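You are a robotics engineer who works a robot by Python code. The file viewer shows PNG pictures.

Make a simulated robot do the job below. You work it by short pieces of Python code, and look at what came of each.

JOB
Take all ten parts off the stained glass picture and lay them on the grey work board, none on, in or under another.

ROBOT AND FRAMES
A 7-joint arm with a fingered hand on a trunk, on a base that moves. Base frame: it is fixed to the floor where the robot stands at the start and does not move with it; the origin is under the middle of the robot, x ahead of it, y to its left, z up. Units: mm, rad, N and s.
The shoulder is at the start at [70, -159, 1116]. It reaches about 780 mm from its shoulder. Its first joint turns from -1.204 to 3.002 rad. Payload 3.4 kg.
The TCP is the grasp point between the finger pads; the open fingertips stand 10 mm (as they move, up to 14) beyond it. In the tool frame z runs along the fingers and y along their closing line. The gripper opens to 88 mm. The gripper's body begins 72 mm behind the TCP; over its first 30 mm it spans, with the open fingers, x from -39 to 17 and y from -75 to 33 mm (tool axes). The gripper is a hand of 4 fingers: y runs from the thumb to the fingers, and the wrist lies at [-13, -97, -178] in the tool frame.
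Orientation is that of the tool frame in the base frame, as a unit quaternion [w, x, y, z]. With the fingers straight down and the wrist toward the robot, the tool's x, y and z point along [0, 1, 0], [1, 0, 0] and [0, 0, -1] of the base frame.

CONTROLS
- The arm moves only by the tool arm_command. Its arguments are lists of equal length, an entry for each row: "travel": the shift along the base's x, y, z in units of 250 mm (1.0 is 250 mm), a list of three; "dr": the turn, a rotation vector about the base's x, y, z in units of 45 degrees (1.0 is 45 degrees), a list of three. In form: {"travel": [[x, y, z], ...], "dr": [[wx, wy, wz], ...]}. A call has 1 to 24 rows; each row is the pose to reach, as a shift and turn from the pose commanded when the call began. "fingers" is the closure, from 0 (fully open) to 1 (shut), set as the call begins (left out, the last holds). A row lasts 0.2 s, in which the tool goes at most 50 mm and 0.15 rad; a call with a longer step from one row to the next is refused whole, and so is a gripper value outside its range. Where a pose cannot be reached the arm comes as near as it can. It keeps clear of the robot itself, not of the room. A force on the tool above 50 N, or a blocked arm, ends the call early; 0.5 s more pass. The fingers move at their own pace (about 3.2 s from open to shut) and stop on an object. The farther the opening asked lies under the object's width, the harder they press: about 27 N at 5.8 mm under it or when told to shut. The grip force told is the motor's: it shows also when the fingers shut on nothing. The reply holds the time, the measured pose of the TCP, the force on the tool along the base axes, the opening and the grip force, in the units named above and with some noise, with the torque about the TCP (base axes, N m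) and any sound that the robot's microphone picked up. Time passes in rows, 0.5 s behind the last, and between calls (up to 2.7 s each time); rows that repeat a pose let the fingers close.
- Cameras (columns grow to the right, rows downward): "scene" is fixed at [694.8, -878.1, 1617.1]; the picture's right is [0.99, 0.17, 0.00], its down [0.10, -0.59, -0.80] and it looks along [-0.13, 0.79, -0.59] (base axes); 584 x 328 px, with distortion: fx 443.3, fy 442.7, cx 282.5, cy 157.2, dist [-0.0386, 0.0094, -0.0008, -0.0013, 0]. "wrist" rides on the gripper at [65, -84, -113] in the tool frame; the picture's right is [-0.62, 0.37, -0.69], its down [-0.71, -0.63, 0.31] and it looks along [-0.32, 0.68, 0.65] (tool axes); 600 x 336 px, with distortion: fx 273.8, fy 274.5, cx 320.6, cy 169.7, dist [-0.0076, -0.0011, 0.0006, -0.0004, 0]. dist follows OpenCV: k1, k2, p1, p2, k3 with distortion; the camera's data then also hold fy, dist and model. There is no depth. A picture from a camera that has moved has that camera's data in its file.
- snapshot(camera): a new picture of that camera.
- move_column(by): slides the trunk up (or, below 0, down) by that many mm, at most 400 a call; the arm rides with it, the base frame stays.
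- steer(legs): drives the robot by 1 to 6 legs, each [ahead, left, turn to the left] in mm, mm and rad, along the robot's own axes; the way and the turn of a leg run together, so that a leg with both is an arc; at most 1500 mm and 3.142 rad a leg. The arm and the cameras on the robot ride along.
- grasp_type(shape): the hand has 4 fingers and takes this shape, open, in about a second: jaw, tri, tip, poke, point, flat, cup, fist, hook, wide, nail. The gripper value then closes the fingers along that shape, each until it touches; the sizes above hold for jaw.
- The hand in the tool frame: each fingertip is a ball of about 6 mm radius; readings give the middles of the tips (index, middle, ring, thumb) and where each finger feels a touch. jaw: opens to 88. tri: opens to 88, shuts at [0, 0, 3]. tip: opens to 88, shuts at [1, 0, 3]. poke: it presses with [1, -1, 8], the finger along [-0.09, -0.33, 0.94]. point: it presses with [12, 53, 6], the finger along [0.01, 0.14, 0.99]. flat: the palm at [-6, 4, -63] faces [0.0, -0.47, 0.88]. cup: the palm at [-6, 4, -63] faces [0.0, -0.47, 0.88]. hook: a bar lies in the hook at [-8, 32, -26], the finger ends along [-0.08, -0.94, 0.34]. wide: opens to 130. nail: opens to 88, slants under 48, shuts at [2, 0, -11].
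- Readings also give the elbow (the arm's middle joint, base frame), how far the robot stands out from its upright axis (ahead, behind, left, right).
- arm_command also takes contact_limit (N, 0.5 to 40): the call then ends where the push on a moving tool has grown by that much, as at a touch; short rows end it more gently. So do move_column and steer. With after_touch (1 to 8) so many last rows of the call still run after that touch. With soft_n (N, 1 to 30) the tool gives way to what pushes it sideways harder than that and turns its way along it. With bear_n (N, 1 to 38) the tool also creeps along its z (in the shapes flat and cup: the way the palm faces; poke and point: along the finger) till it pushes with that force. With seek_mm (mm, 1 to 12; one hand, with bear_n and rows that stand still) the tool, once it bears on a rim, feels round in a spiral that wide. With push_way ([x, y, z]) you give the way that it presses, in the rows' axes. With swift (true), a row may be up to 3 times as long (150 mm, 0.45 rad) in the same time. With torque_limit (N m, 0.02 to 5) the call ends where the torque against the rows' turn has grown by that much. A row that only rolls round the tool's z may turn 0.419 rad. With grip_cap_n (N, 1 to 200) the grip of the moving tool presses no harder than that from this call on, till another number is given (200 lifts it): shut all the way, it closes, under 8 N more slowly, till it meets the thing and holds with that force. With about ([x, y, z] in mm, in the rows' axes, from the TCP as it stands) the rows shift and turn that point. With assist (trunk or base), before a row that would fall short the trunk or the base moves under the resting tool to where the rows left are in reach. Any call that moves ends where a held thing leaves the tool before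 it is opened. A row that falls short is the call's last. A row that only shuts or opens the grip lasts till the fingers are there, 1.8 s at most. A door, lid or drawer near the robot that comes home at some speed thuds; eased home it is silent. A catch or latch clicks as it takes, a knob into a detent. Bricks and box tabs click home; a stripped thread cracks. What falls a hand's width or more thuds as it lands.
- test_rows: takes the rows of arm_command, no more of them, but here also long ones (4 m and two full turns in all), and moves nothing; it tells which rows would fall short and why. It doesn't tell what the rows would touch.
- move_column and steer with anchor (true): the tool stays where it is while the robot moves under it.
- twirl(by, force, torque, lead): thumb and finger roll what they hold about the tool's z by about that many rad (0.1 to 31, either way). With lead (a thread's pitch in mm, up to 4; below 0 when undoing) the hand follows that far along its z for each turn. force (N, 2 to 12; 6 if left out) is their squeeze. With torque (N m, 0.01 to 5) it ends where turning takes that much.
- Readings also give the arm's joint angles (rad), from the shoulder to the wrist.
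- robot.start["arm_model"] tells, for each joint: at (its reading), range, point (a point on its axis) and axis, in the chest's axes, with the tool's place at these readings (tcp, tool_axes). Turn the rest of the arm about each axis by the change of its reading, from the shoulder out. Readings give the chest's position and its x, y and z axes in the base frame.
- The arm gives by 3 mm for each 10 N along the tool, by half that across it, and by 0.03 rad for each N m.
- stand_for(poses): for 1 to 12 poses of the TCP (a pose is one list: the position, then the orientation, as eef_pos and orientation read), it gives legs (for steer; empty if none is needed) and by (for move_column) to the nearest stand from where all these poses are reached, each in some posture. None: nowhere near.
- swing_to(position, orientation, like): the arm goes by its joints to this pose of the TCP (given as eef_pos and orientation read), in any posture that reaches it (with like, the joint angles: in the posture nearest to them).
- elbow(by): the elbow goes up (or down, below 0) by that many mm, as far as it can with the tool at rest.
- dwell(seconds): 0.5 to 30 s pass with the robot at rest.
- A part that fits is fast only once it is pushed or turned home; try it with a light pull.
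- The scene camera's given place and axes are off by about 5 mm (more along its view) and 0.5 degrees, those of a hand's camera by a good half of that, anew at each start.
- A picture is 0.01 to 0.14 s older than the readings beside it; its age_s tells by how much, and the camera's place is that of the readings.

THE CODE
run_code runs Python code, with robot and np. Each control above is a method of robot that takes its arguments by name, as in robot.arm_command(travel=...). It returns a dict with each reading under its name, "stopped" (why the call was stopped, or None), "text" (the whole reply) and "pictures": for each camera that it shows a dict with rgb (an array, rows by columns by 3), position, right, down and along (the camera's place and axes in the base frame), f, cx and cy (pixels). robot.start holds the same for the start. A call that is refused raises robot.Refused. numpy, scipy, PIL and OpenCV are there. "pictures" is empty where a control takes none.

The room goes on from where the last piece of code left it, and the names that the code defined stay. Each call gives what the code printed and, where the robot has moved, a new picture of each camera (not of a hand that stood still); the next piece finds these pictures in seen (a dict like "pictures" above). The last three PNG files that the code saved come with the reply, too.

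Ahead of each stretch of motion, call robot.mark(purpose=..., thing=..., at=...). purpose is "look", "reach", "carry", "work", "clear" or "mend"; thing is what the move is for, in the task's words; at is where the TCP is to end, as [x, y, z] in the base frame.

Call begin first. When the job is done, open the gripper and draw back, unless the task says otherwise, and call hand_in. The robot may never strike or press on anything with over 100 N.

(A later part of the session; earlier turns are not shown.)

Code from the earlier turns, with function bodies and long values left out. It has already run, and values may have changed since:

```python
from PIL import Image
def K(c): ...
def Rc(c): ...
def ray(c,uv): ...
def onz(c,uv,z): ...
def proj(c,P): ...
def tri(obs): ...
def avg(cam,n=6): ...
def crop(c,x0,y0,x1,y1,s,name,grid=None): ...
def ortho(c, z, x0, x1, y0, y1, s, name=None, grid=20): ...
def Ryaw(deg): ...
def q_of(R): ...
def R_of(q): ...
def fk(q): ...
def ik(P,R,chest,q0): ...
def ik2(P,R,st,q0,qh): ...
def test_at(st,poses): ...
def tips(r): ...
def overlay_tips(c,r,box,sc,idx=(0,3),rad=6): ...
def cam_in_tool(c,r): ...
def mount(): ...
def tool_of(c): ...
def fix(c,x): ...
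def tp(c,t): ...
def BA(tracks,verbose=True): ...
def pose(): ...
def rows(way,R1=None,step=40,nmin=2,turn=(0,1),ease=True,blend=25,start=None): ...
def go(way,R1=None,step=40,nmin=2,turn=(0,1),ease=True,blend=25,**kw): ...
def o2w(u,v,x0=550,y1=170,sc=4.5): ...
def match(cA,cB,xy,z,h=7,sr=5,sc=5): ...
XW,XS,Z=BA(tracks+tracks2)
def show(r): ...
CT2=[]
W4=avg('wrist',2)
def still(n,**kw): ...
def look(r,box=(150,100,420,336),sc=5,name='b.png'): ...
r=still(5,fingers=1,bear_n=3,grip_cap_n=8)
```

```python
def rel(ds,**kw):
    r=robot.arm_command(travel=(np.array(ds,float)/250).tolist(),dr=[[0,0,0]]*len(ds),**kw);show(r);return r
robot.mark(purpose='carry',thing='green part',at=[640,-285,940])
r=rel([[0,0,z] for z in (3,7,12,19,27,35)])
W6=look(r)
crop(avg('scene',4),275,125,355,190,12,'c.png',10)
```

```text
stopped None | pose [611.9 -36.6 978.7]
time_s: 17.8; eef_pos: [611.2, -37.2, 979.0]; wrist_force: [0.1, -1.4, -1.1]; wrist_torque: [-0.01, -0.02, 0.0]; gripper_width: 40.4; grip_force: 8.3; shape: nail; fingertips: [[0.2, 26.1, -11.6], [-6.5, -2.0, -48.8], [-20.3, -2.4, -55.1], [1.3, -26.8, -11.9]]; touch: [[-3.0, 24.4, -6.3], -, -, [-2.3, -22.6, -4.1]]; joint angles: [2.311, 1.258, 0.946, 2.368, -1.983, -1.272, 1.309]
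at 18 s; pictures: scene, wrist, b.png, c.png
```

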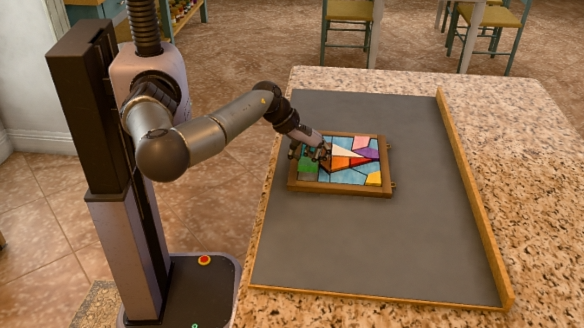

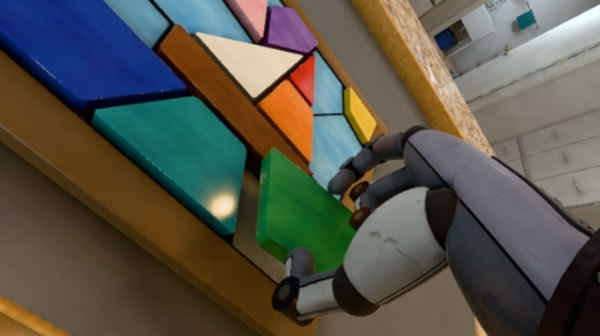

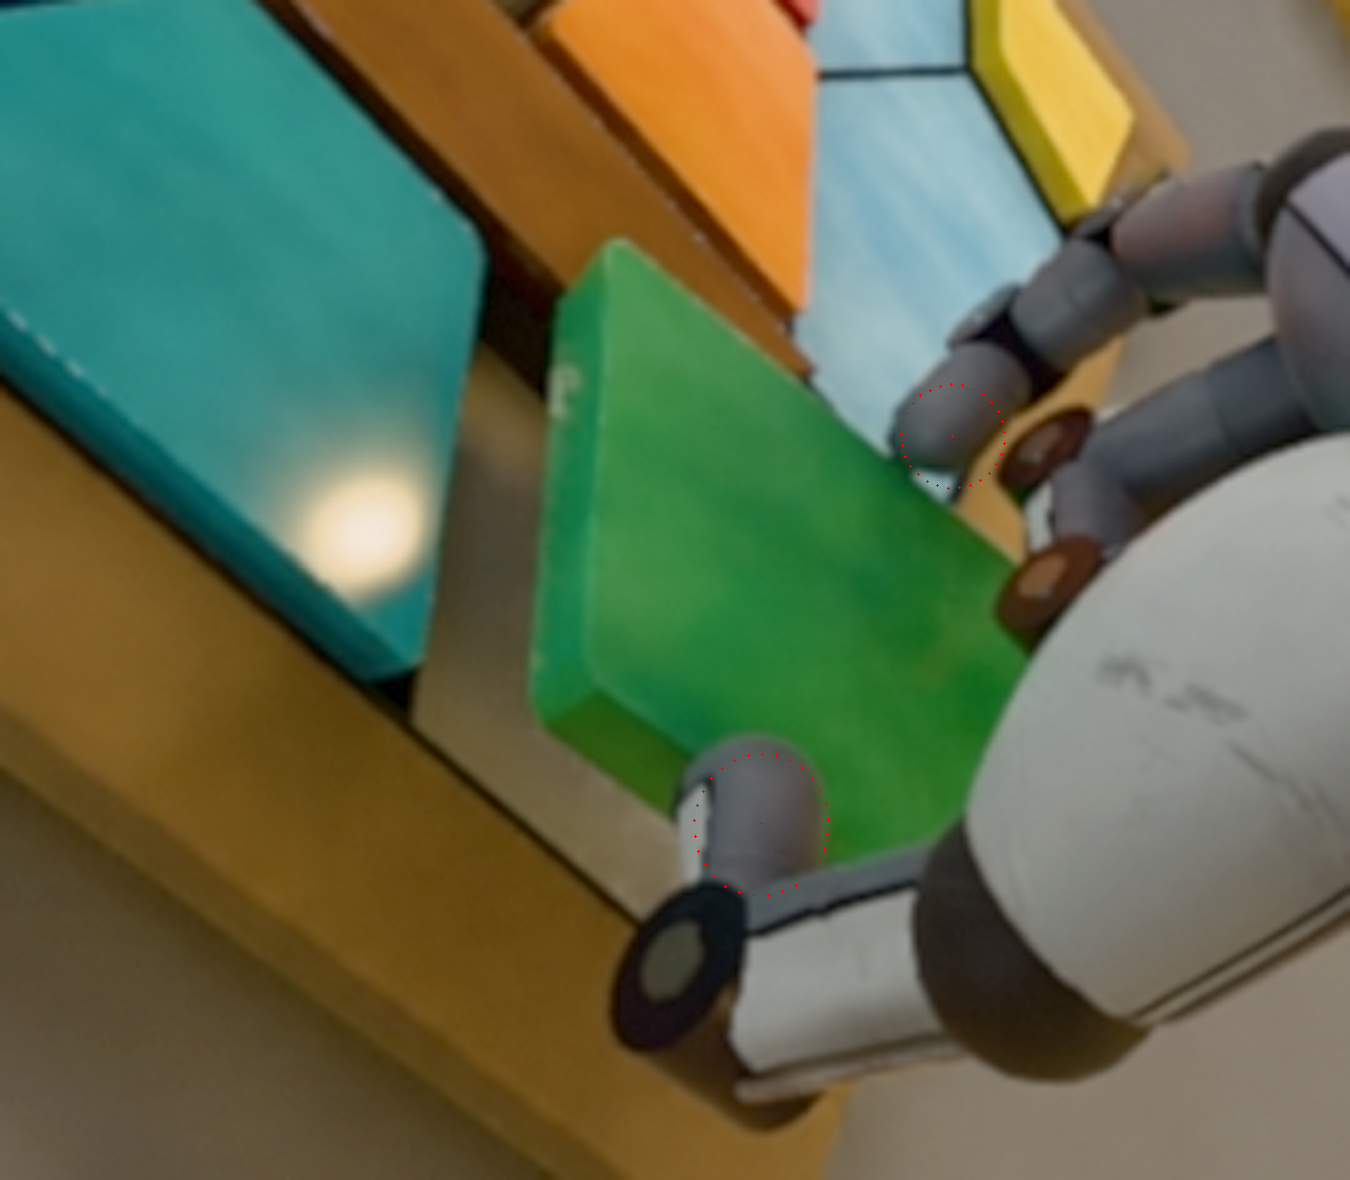

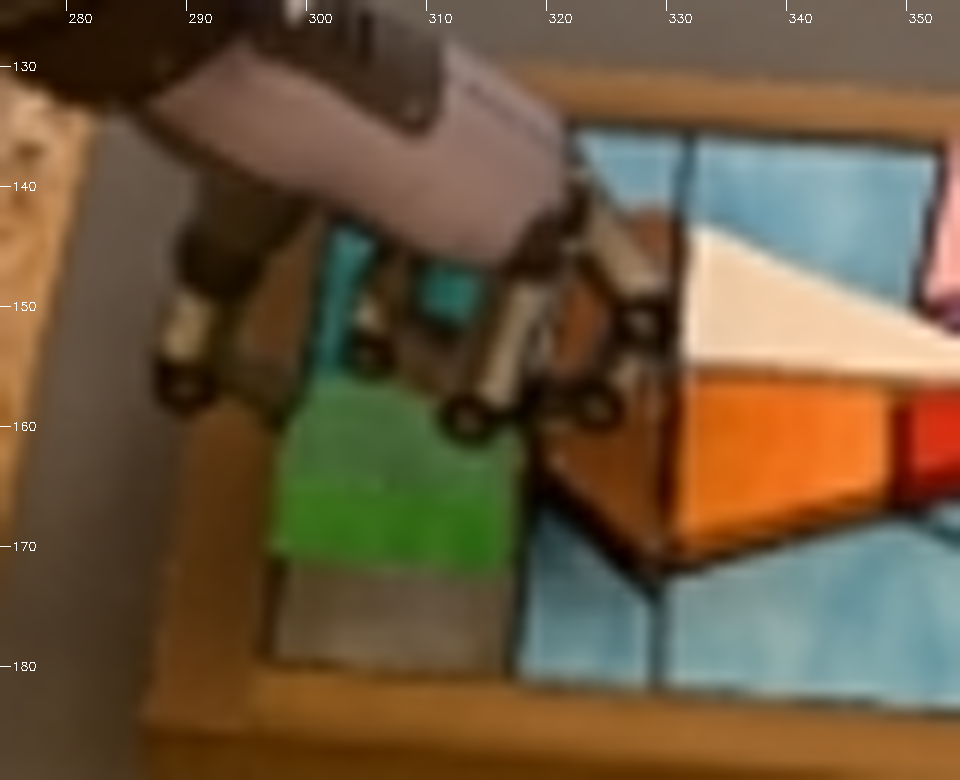

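```python
robot.mark(purpose='carry',thing='green part',at=[620,-275,936])
rw=rows([[614,-140,978],[620,-275,952]],Ryaw(2.9),step=32,blend=50)
print(robot.test_rows(**rw)['text'])
r=robot.arm_command(**rw);show(r)
W7=look(r)
crop(avg('scene',4),275,190,375,265,10,'c.png',10)
```

```text
every row is in reach
fingertips at the last pose, as now bent (base frame): [[645.0, -273.0, 964.0], [618.0, -282.0, 1002.0], [618.0, -296.0, 1008.0], [592.0, -276.0, 964.0]]
stopped None | pose [ 619.7 -274.1  953.7]
time_s: 20.3; eef_pos: [618.9, -274.7, 952.5]; wrist_force: [-1.0, -0.1, -0.5]; wrist_torque: [-0.01, -0.03, 0.05]; gripper_width: 40.4; grip_force: 8.1; shape: nail; fingertips: [[0.2, 26.1, -11.6], [-6.5, -2.0, -48.8], [-20.3, -2.4, -55.1], [1.3, -26.8, -11.9]]; touch: [[-2.9, 22.8, -6.6], -, -, [-2.1, -24.0, -4.0]]; joint angles: [2.365, 1.99, 1.047, 2.065, -1.908, -1.279, 0.267]
at 20 s; pictures: scene, wrist, b.png, c.png
```

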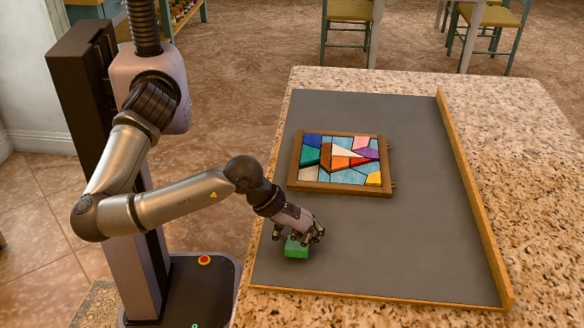

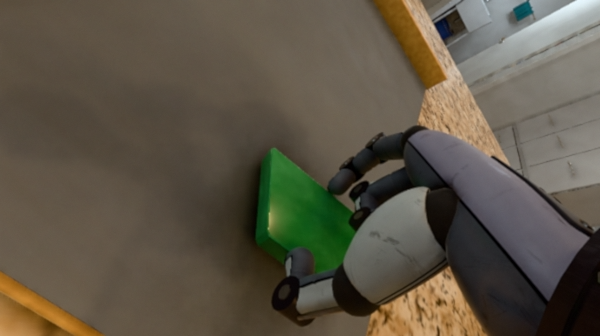

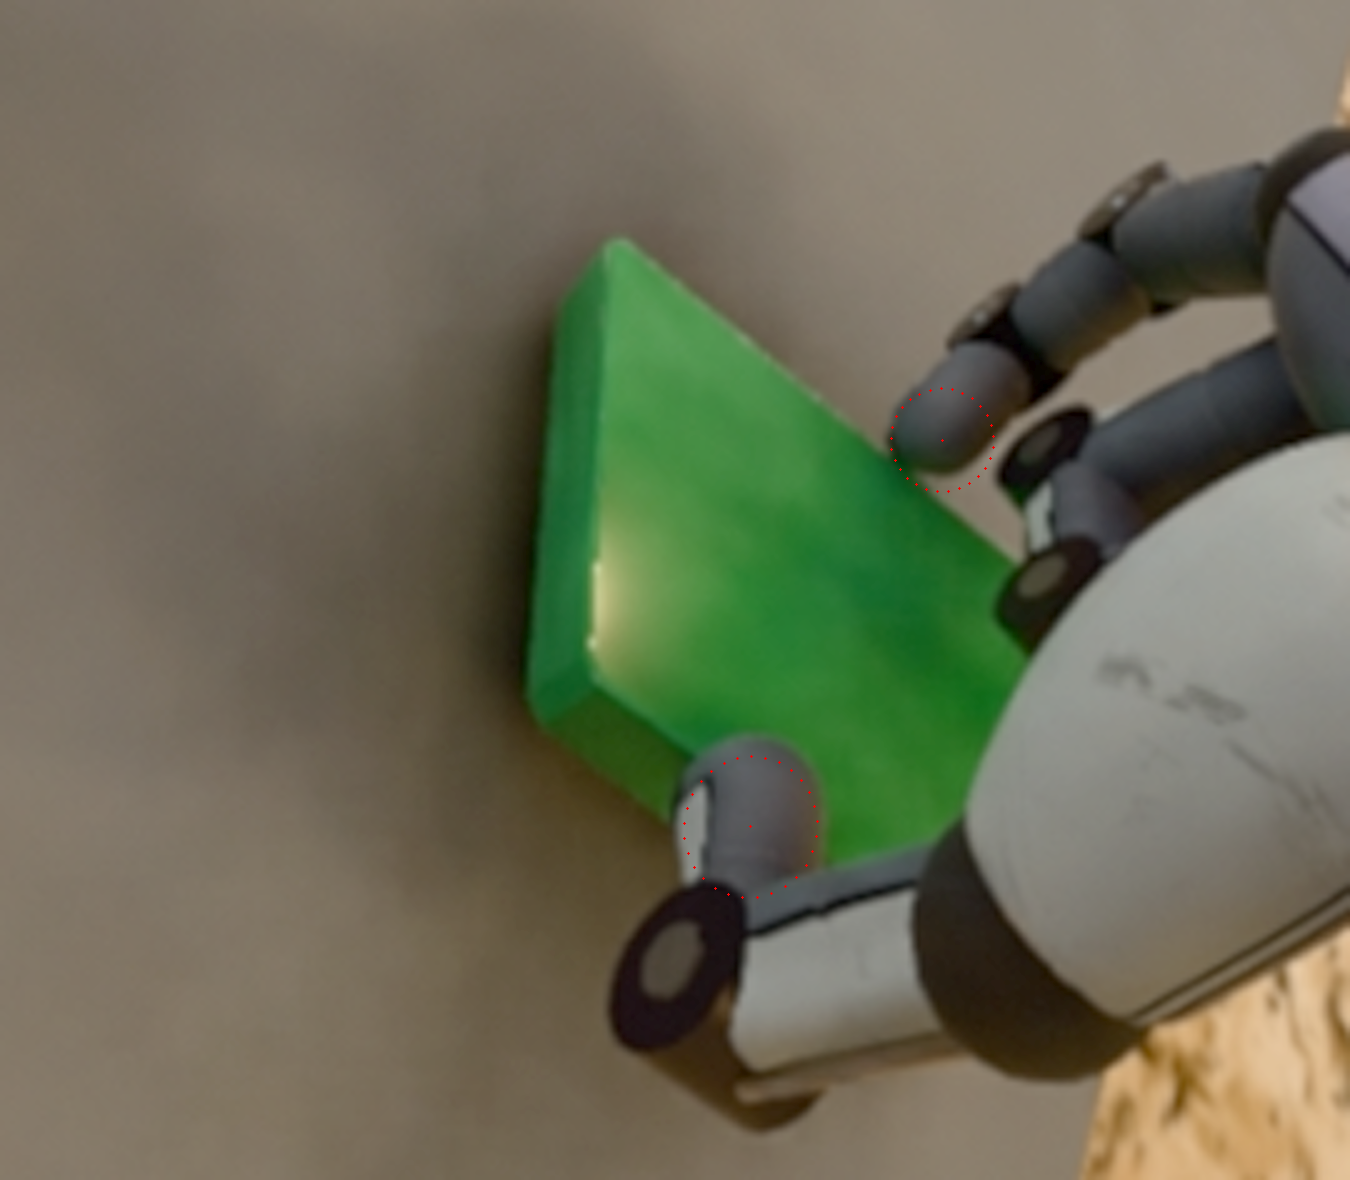

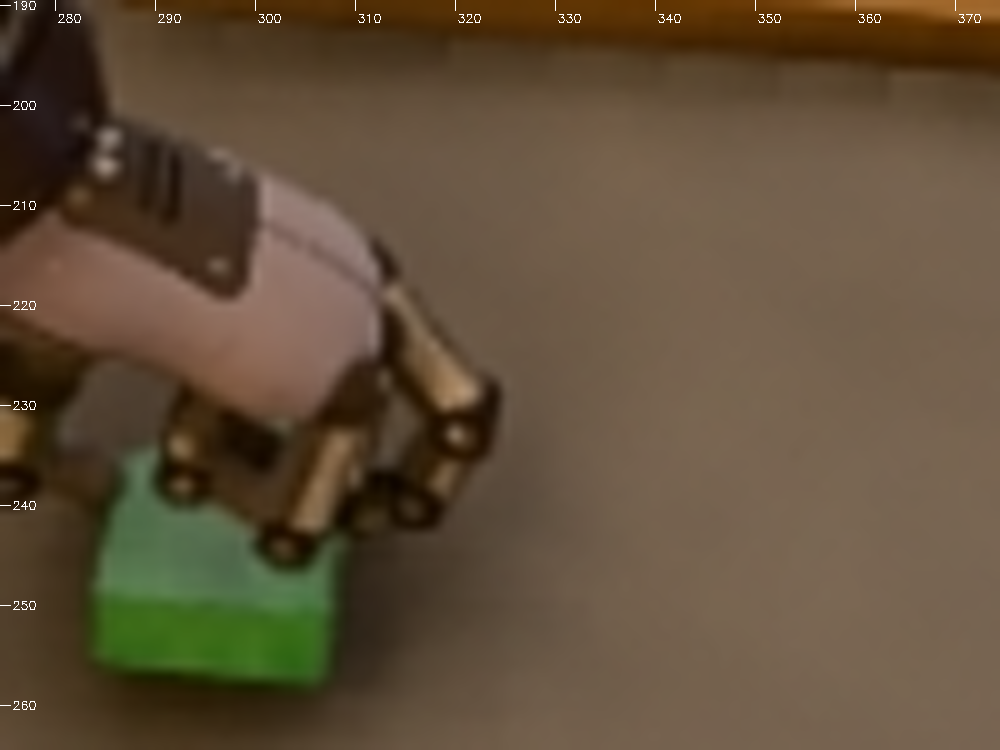

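```python
r=rel([[0,0,-z] for z in (3,6,9,12,15,18)],contact_limit=2.5)
W8=look(r)
```

```text
stopped stopped in row 6: the held thing left the tool; the commanded pose is now the measured one | pose [ 618.9 -275.6  939.7]
time_s: 22.1; eef_pos: [618.2, -275.3, 940.7]; wrist_force: [-0.4, -0.1, 0.7]; wrist_torque: [0.01, 0.01, 0.0]; gripper_width: 20.5; grip_force: 8.4; shape: nail; fingertips: [[3.2, 13.8, -13.4], [-6.5, -2.0, -48.8], [-20.3, -2.4, -55.1], [2.0, -12.8, -13.4]]; touch: [-, -, -, [2.6, -13.7, -7.2]]; joint angles: [2.349, 2.002, 1.026, 2.066, -1.927, -1.244, 0.267]; stopped in row 6: the held thing left the tool; the commanded pose is now the measured one
at 22 s; pictures: scene, wrist, b.png
```

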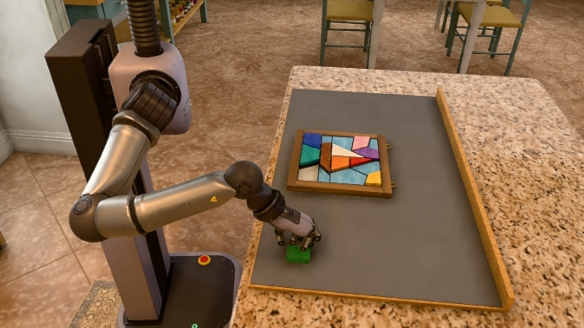

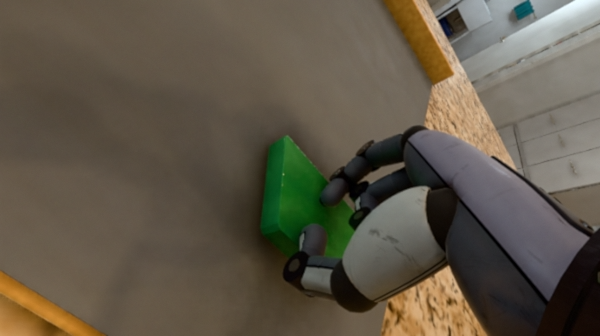

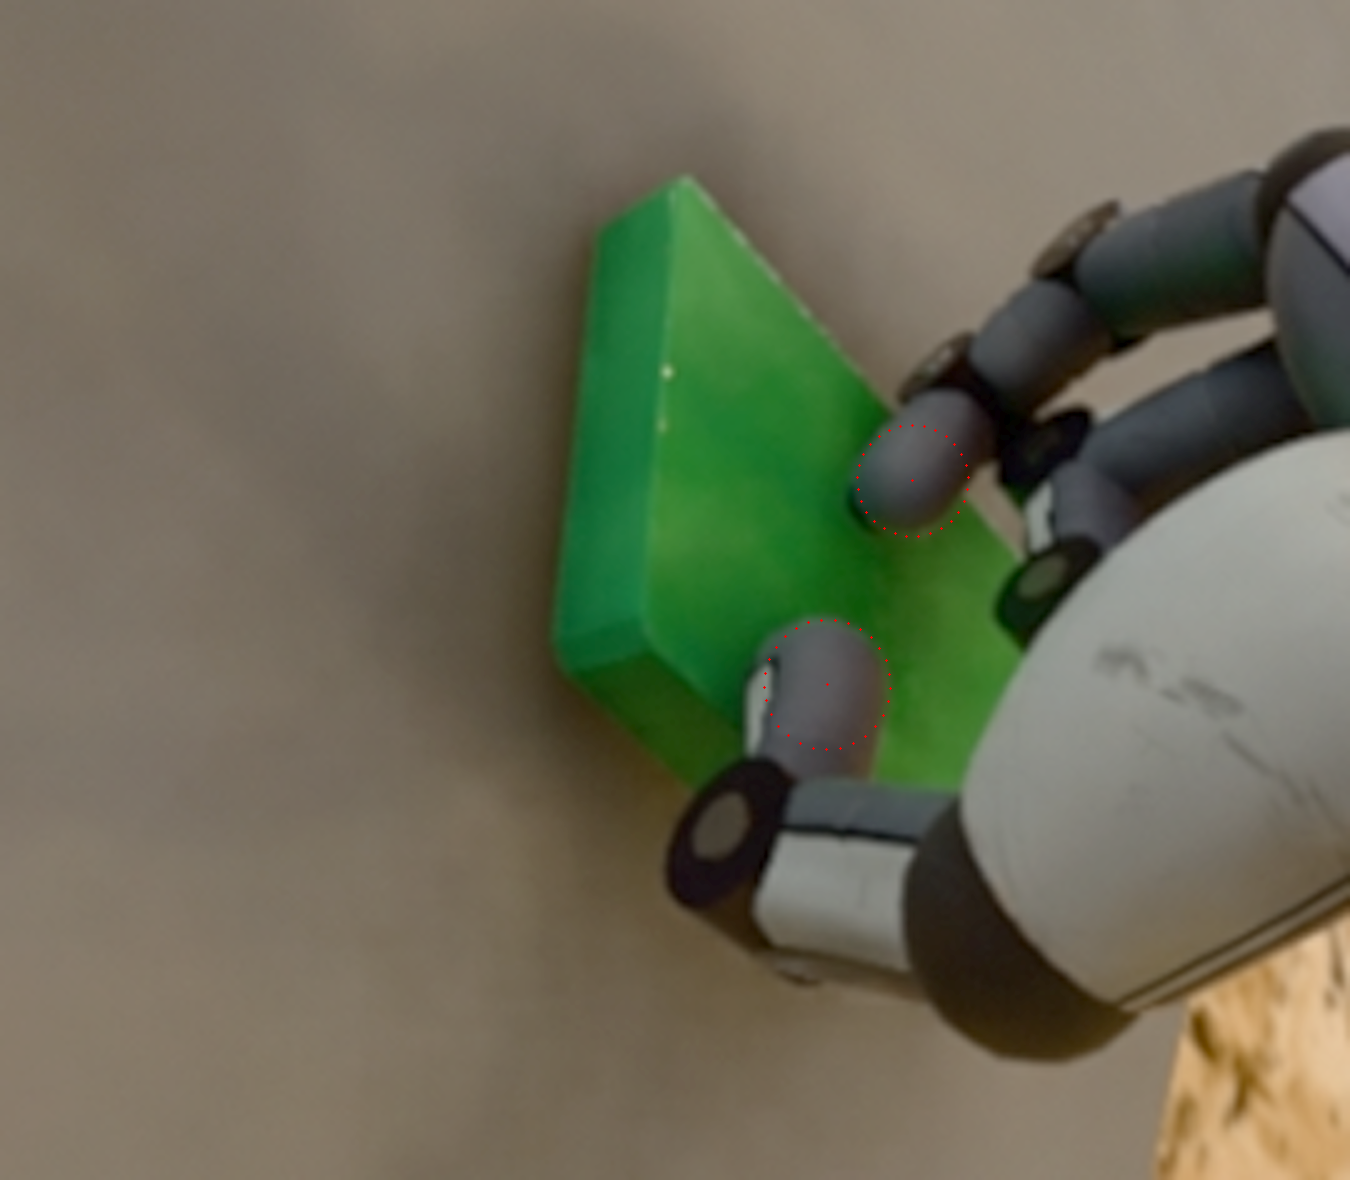

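```python
robot.mark(purpose='clear',thing='green part',at=[620,-275,975])
r=rel([[0,0,8],[2,3,22],[8,12,38]],fingers=0.45)
robot.mark(purpose='reach',thing='yellow part',at=[769,-39,960])
r=go([[700,-150,1010],[765,-42,1020]],Ryaw(2.9),step=45,fingers=0)
r=robot.grasp_type(shape='tri');show(r)
r=go([[769,-40,985]],Ryaw(2.9),step=10,nmin=7,fingers=1-44/88)
W9=look(r)
ortho(fix(W9,XW),Z['top'],680,840,-100,60,6,'a.png',10)
crop(avg('scene',4),320,115,400,195,12,'c.png',10)
```

```text
stopped None | pose [ 626.7 -263.9  978.4]
time_s: 23.3; eef_pos: [627.6, -264.3, 980.5]; wrist_force: [0.8, -1.0, -0.2]; wrist_torque: [0.0, 0.03, -0.01]; gripper_width: 48.5; grip_force: 0.1; shape: nail; fingertips: [[-0.3, 29.5, -10.1], [-7.6, -3.1, -39.5], [-20.3, -6.2, -46.8], [0.8, -31.0, -10.6]]; joint angles: [2.377, 1.915, 1.084, 2.058, -1.873, -1.325, 0.321]
stopped None | pose [ 766.4  -41.1 1018.4]
time_s: 25.4; eef_pos: [764.6, -42.5, 1018.9]; wrist_force: [0.1, 1.0, 0.0]; wrist_torque: [-0.02, 0.02, 0.01]; gripper_width: 82.0; grip_force: 0.1; shape: nail; fingertips: [[0.0, 49.3, 2.2], [-7.6, -3.1, -39.5], [-20.3, -6.2, -46.8], [-0.1, -50.0, 0.8]]; joint angles: [2.206, 0.915, 0.977, 1.672, -1.721, -1.042, 0.934]
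stopped None | pose [ 766.4  -40.8 1018.3]
time_s: 26.5; eef_pos: [764.6, -42.3, 1018.9]; wrist_force: [-0.1, 0.4, 0.5]; wrist_torque: [0.01, 0.01, 0.01]; gripper_width: 78.4; grip_force: 0.0; shape: tri; fingertips: [[7.0, 50.2, 1.9], [-7.8, 46.3, 2.8], [-20.3, -6.2, -46.8], [-0.1, -50.0, 0.8]]; joint angles: [2.206, 0.915, 0.977, 1.674, -1.723, -1.042, 0.935]
stopped None | pose [771.1 -40.5 986.7]
time_s: 28.7; eef_pos: [768.8, -41.5, 988.3]; wrist_force: [-0.5, 0.2, -0.4]; wrist_torque: [-0.01, -0.01, 0.02]; gripper_width: 43.9; grip_force: 0.2; shape: tri; fingertips: [[7.2, 27.6, 3.3], [-7.0, 27.5, 3.1], [-20.3, -6.2, -46.8], [0.1, -28.9, 2.6]]; joint angles: [2.135, 0.915, 0.972, 1.679, -1.792, -0.993, 0.991]
at 29 s; pictures: scene, wrist, b.png, a.png, c.png
```

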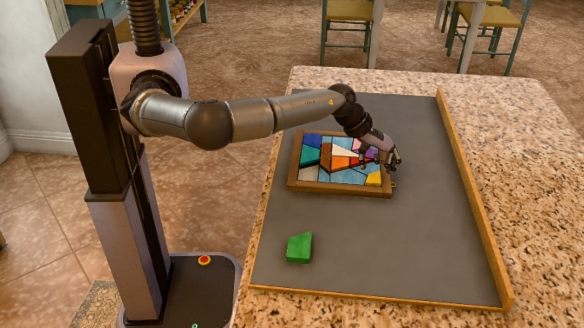

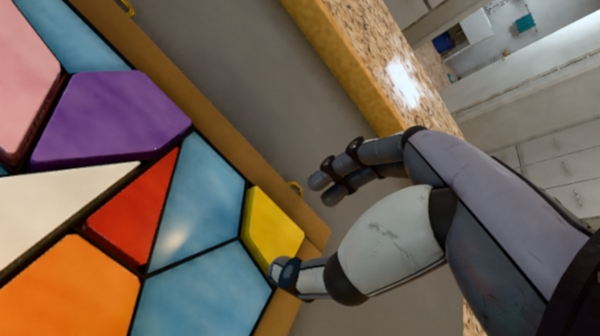

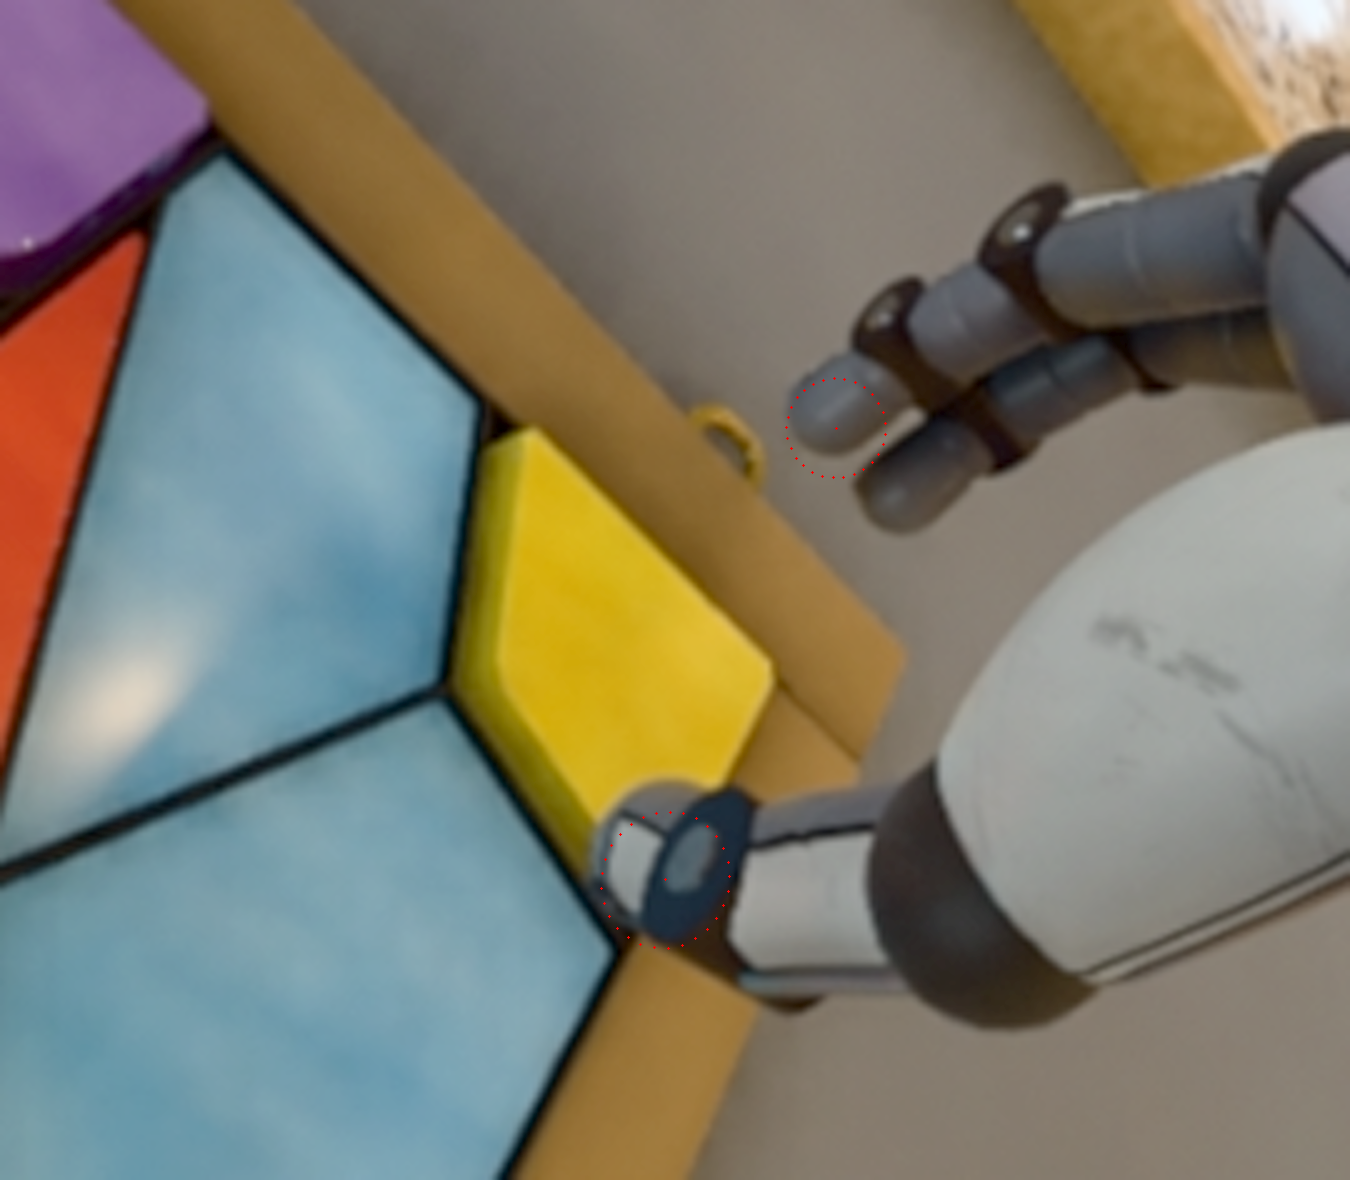

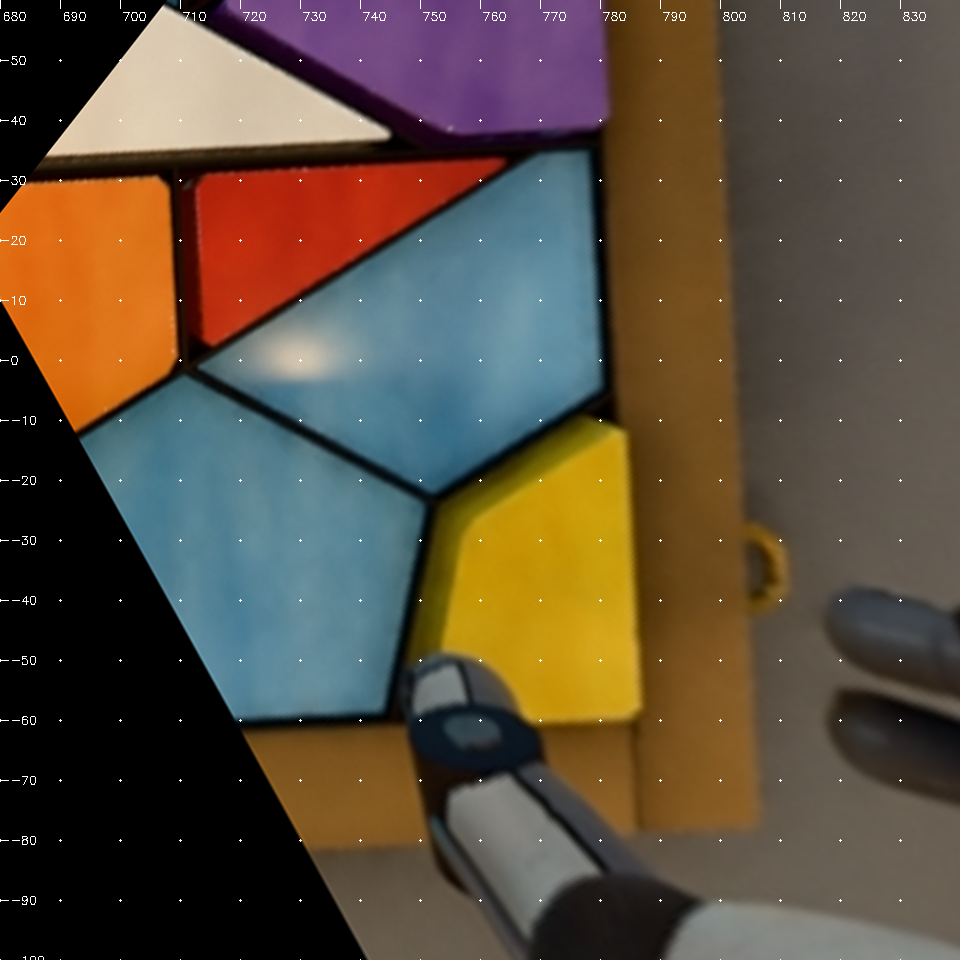

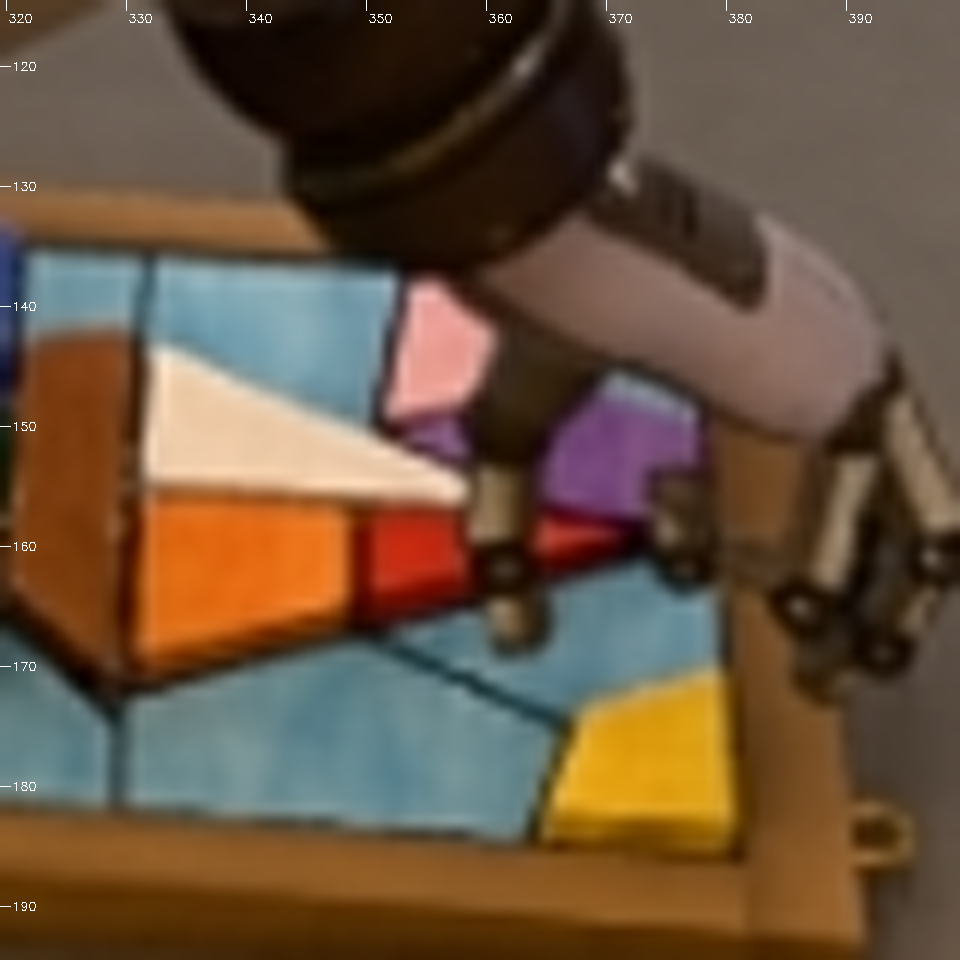

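```python
def look(r,box=(150,100,420,336),sc=5,name='b.png',idx=(0,1,3)):
    c=avg('wrist',2);P,R=tool_of(c);r=dict(r);r['eef_pos']=P;r['orientation']=q_of(R)
    Image.fromarray(overlay_tips(fix(c,XW),r,box,sc,idx)).save(name);return c
r=rel([[0,0,-z] for z in (5,10,15,20,24,27,29,31,33)],contact_limit=2.5)
W10=look(r)
```

```text
stopped stopped in row 9: the force on the tool changed by as much as was asked; the commanded pose now lies on the row's line, as far along as the tool got | pose [769.5 -40.1 958.9]
time_s: 31.1; eef_pos: [768.6, -40.9, 959.7]; wrist_force: [-0.1, 0.1, 1.8]; wrist_torque: [-0.04, -0.02, -0.03]; gripper_width: 44.4; grip_force: 0.0; shape: tri; fingertips: [[7.2, 27.6, 3.3], [-7.0, 27.5, 3.1], [-20.3, -6.2, -46.8], [0.1, -28.9, 2.6]]; touch: [-, [-11.3, 27.8, 10.0], -, -]; joint angles: [2.096, 0.913, 0.935, 1.693, -1.85, -0.939, 1.047]; stopped in row 9: the force on the tool changed by as much as was asked; the commanded pose now lies on the row's line, as far along as the tool got
at 31 s; pictures: scene, wrist, b.png
```

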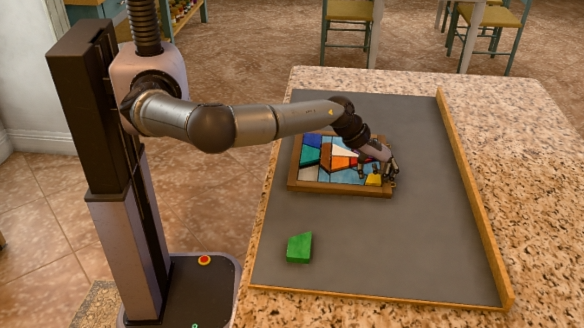

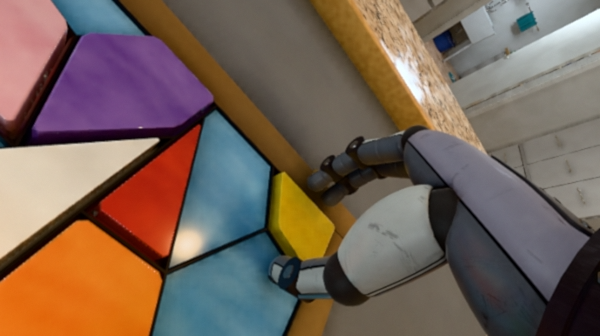

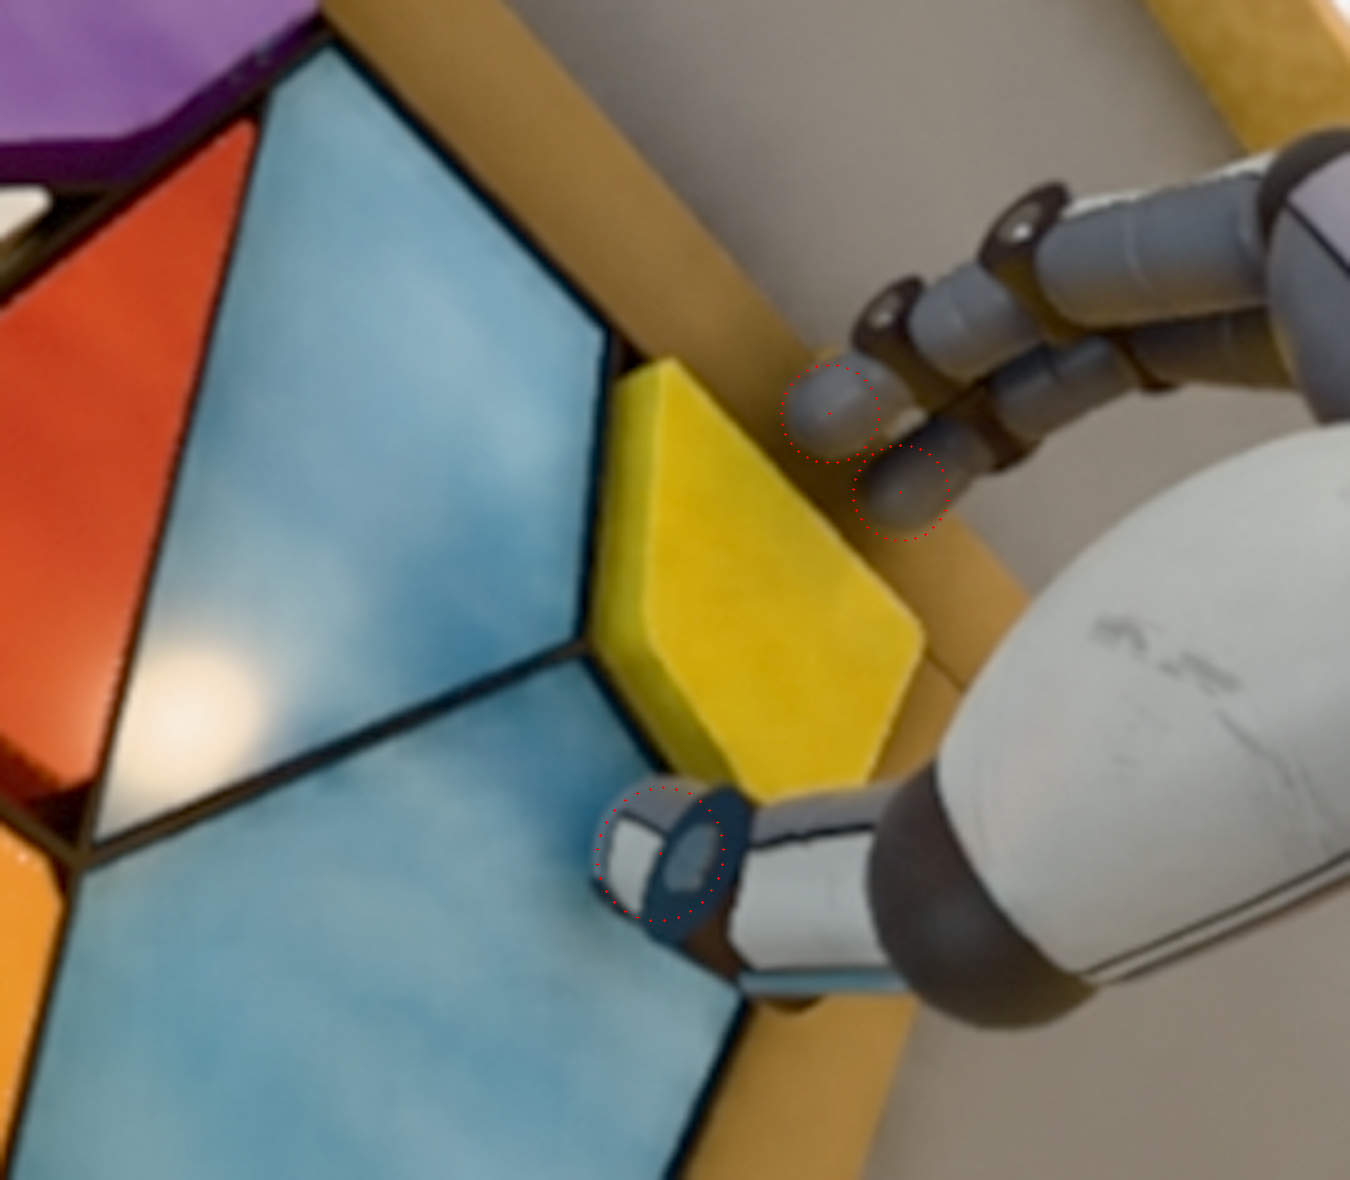

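```python
r=still(5,fingers=1,bear_n=2,grip_cap_n=8)
W11=look(r)
```

```text
stopped None | pose [769.5 -39.8 959.1]
time_s: 33.4; eef_pos: [768.6, -40.5, 960.0]; wrist_force: [1.3, 0.2, 2.6]; mean force: [0.84, -0.36, 2.48]; wrist_torque: [-0.01, -0.04, -0.02]; gripper_width: 26.8; grip_force: 7.6; shape: tri; fingertips: [[7.4, 18.4, 3.2], [-6.8, 18.6, 3.0], [-21.2, -4.1, -54.3], [-0.1, -20.5, 2.1]]; touch: [[7.1, 15.9, 5.0], [-6.5, 15.4, 3.9], -, [-1.2, -16.5, 3.8]]; joint angles: [2.096, 0.913, 0.935, 1.693, -1.848, -0.939, 1.047]
at 33 s; pictures: scene, wrist, b.png
```

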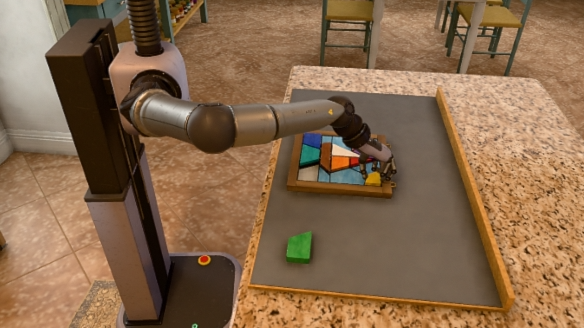

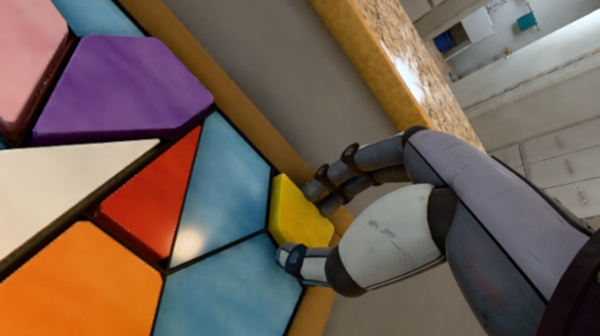

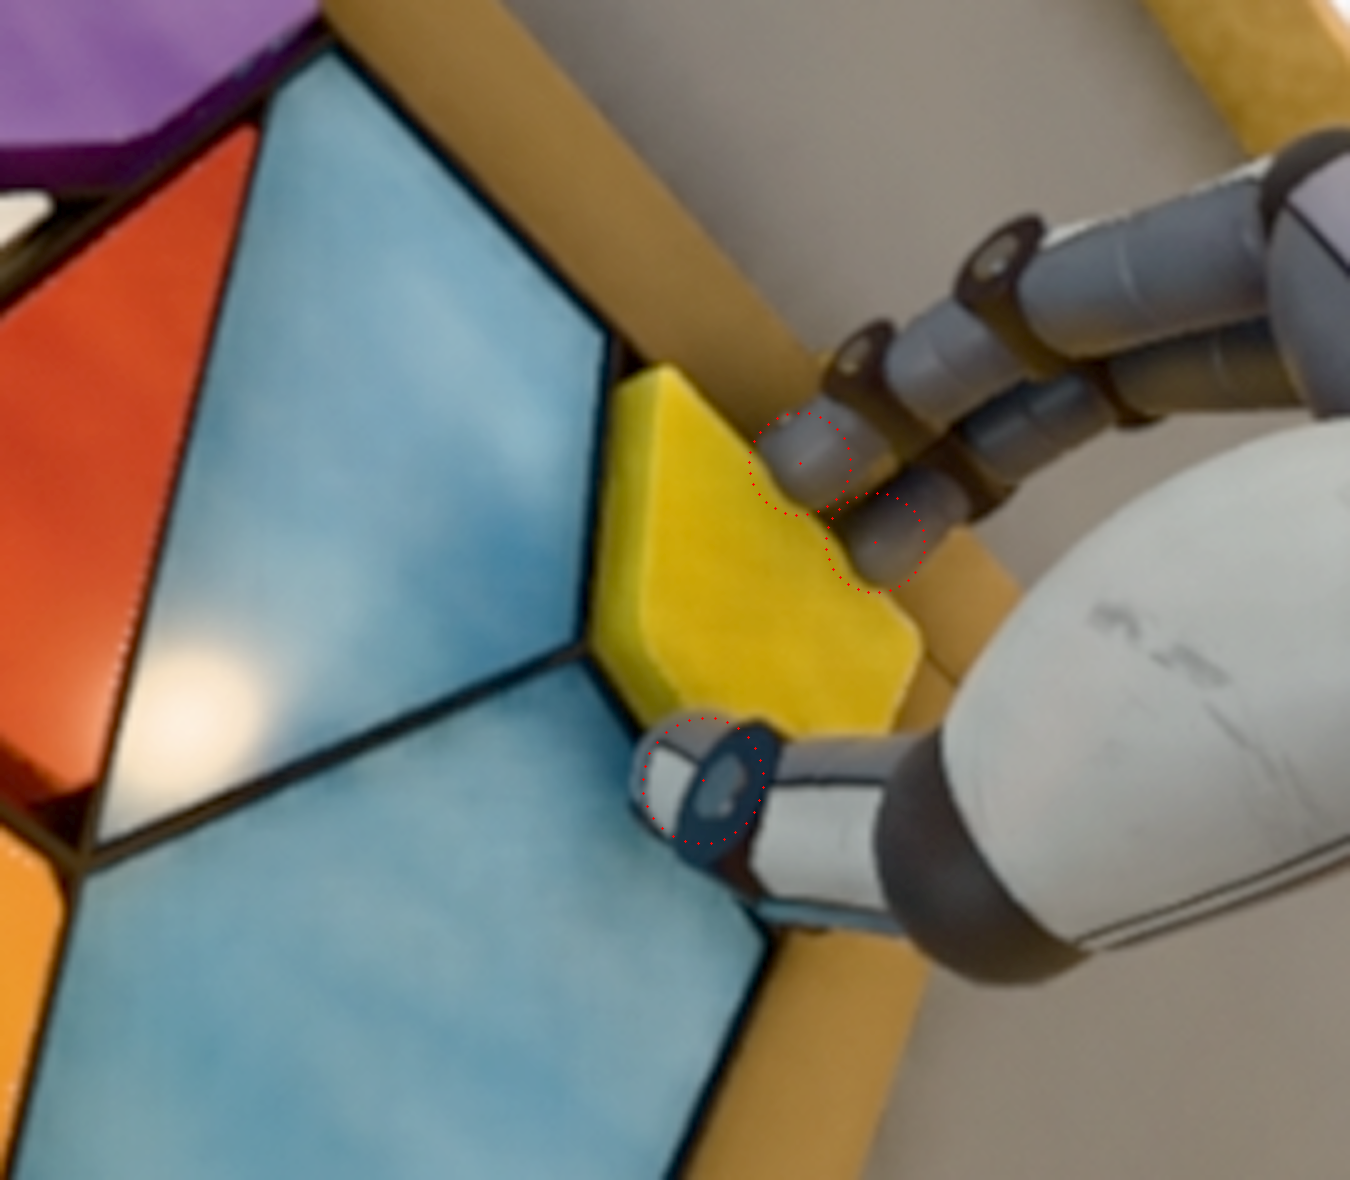

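```python
robot.mark(purpose='carry',thing='yellow part',at=[790,-260,950])
r=rel([[0,0,z] for z in (3,7,12,19,27)])
W12=look(r)
crop(avg('scene',4),340,125,420,205,12,'c.png',10)
```

```text
stopped stopped in row 5: the held thing left the tool; the commanded pose is now the measured one | pose [769.8 -39.5 981.3]
time_s: 34.7; eef_pos: [770.1, -39.6, 980.8]; wrist_force: [-0.5, -0.4, -0.6]; wrist_torque: [0.01, 0.03, 0.01]; gripper_width: 15.6; grip_force: 0.1; shape: tri; fingertips: [[7.3, 10.4, 1.5], [-6.9, 9.5, 0.9], [-21.3, -4.8, -55.1], [1.2, -6.4, -0.4]]; joint angles: [2.14, 0.909, 0.946, 1.684, -1.798, -0.974, 1.009]; stopped in row 5: the held thing left the tool; the commanded pose is now the measured one
at 35 s; pictures: scene, wrist, b.png, c.png
```

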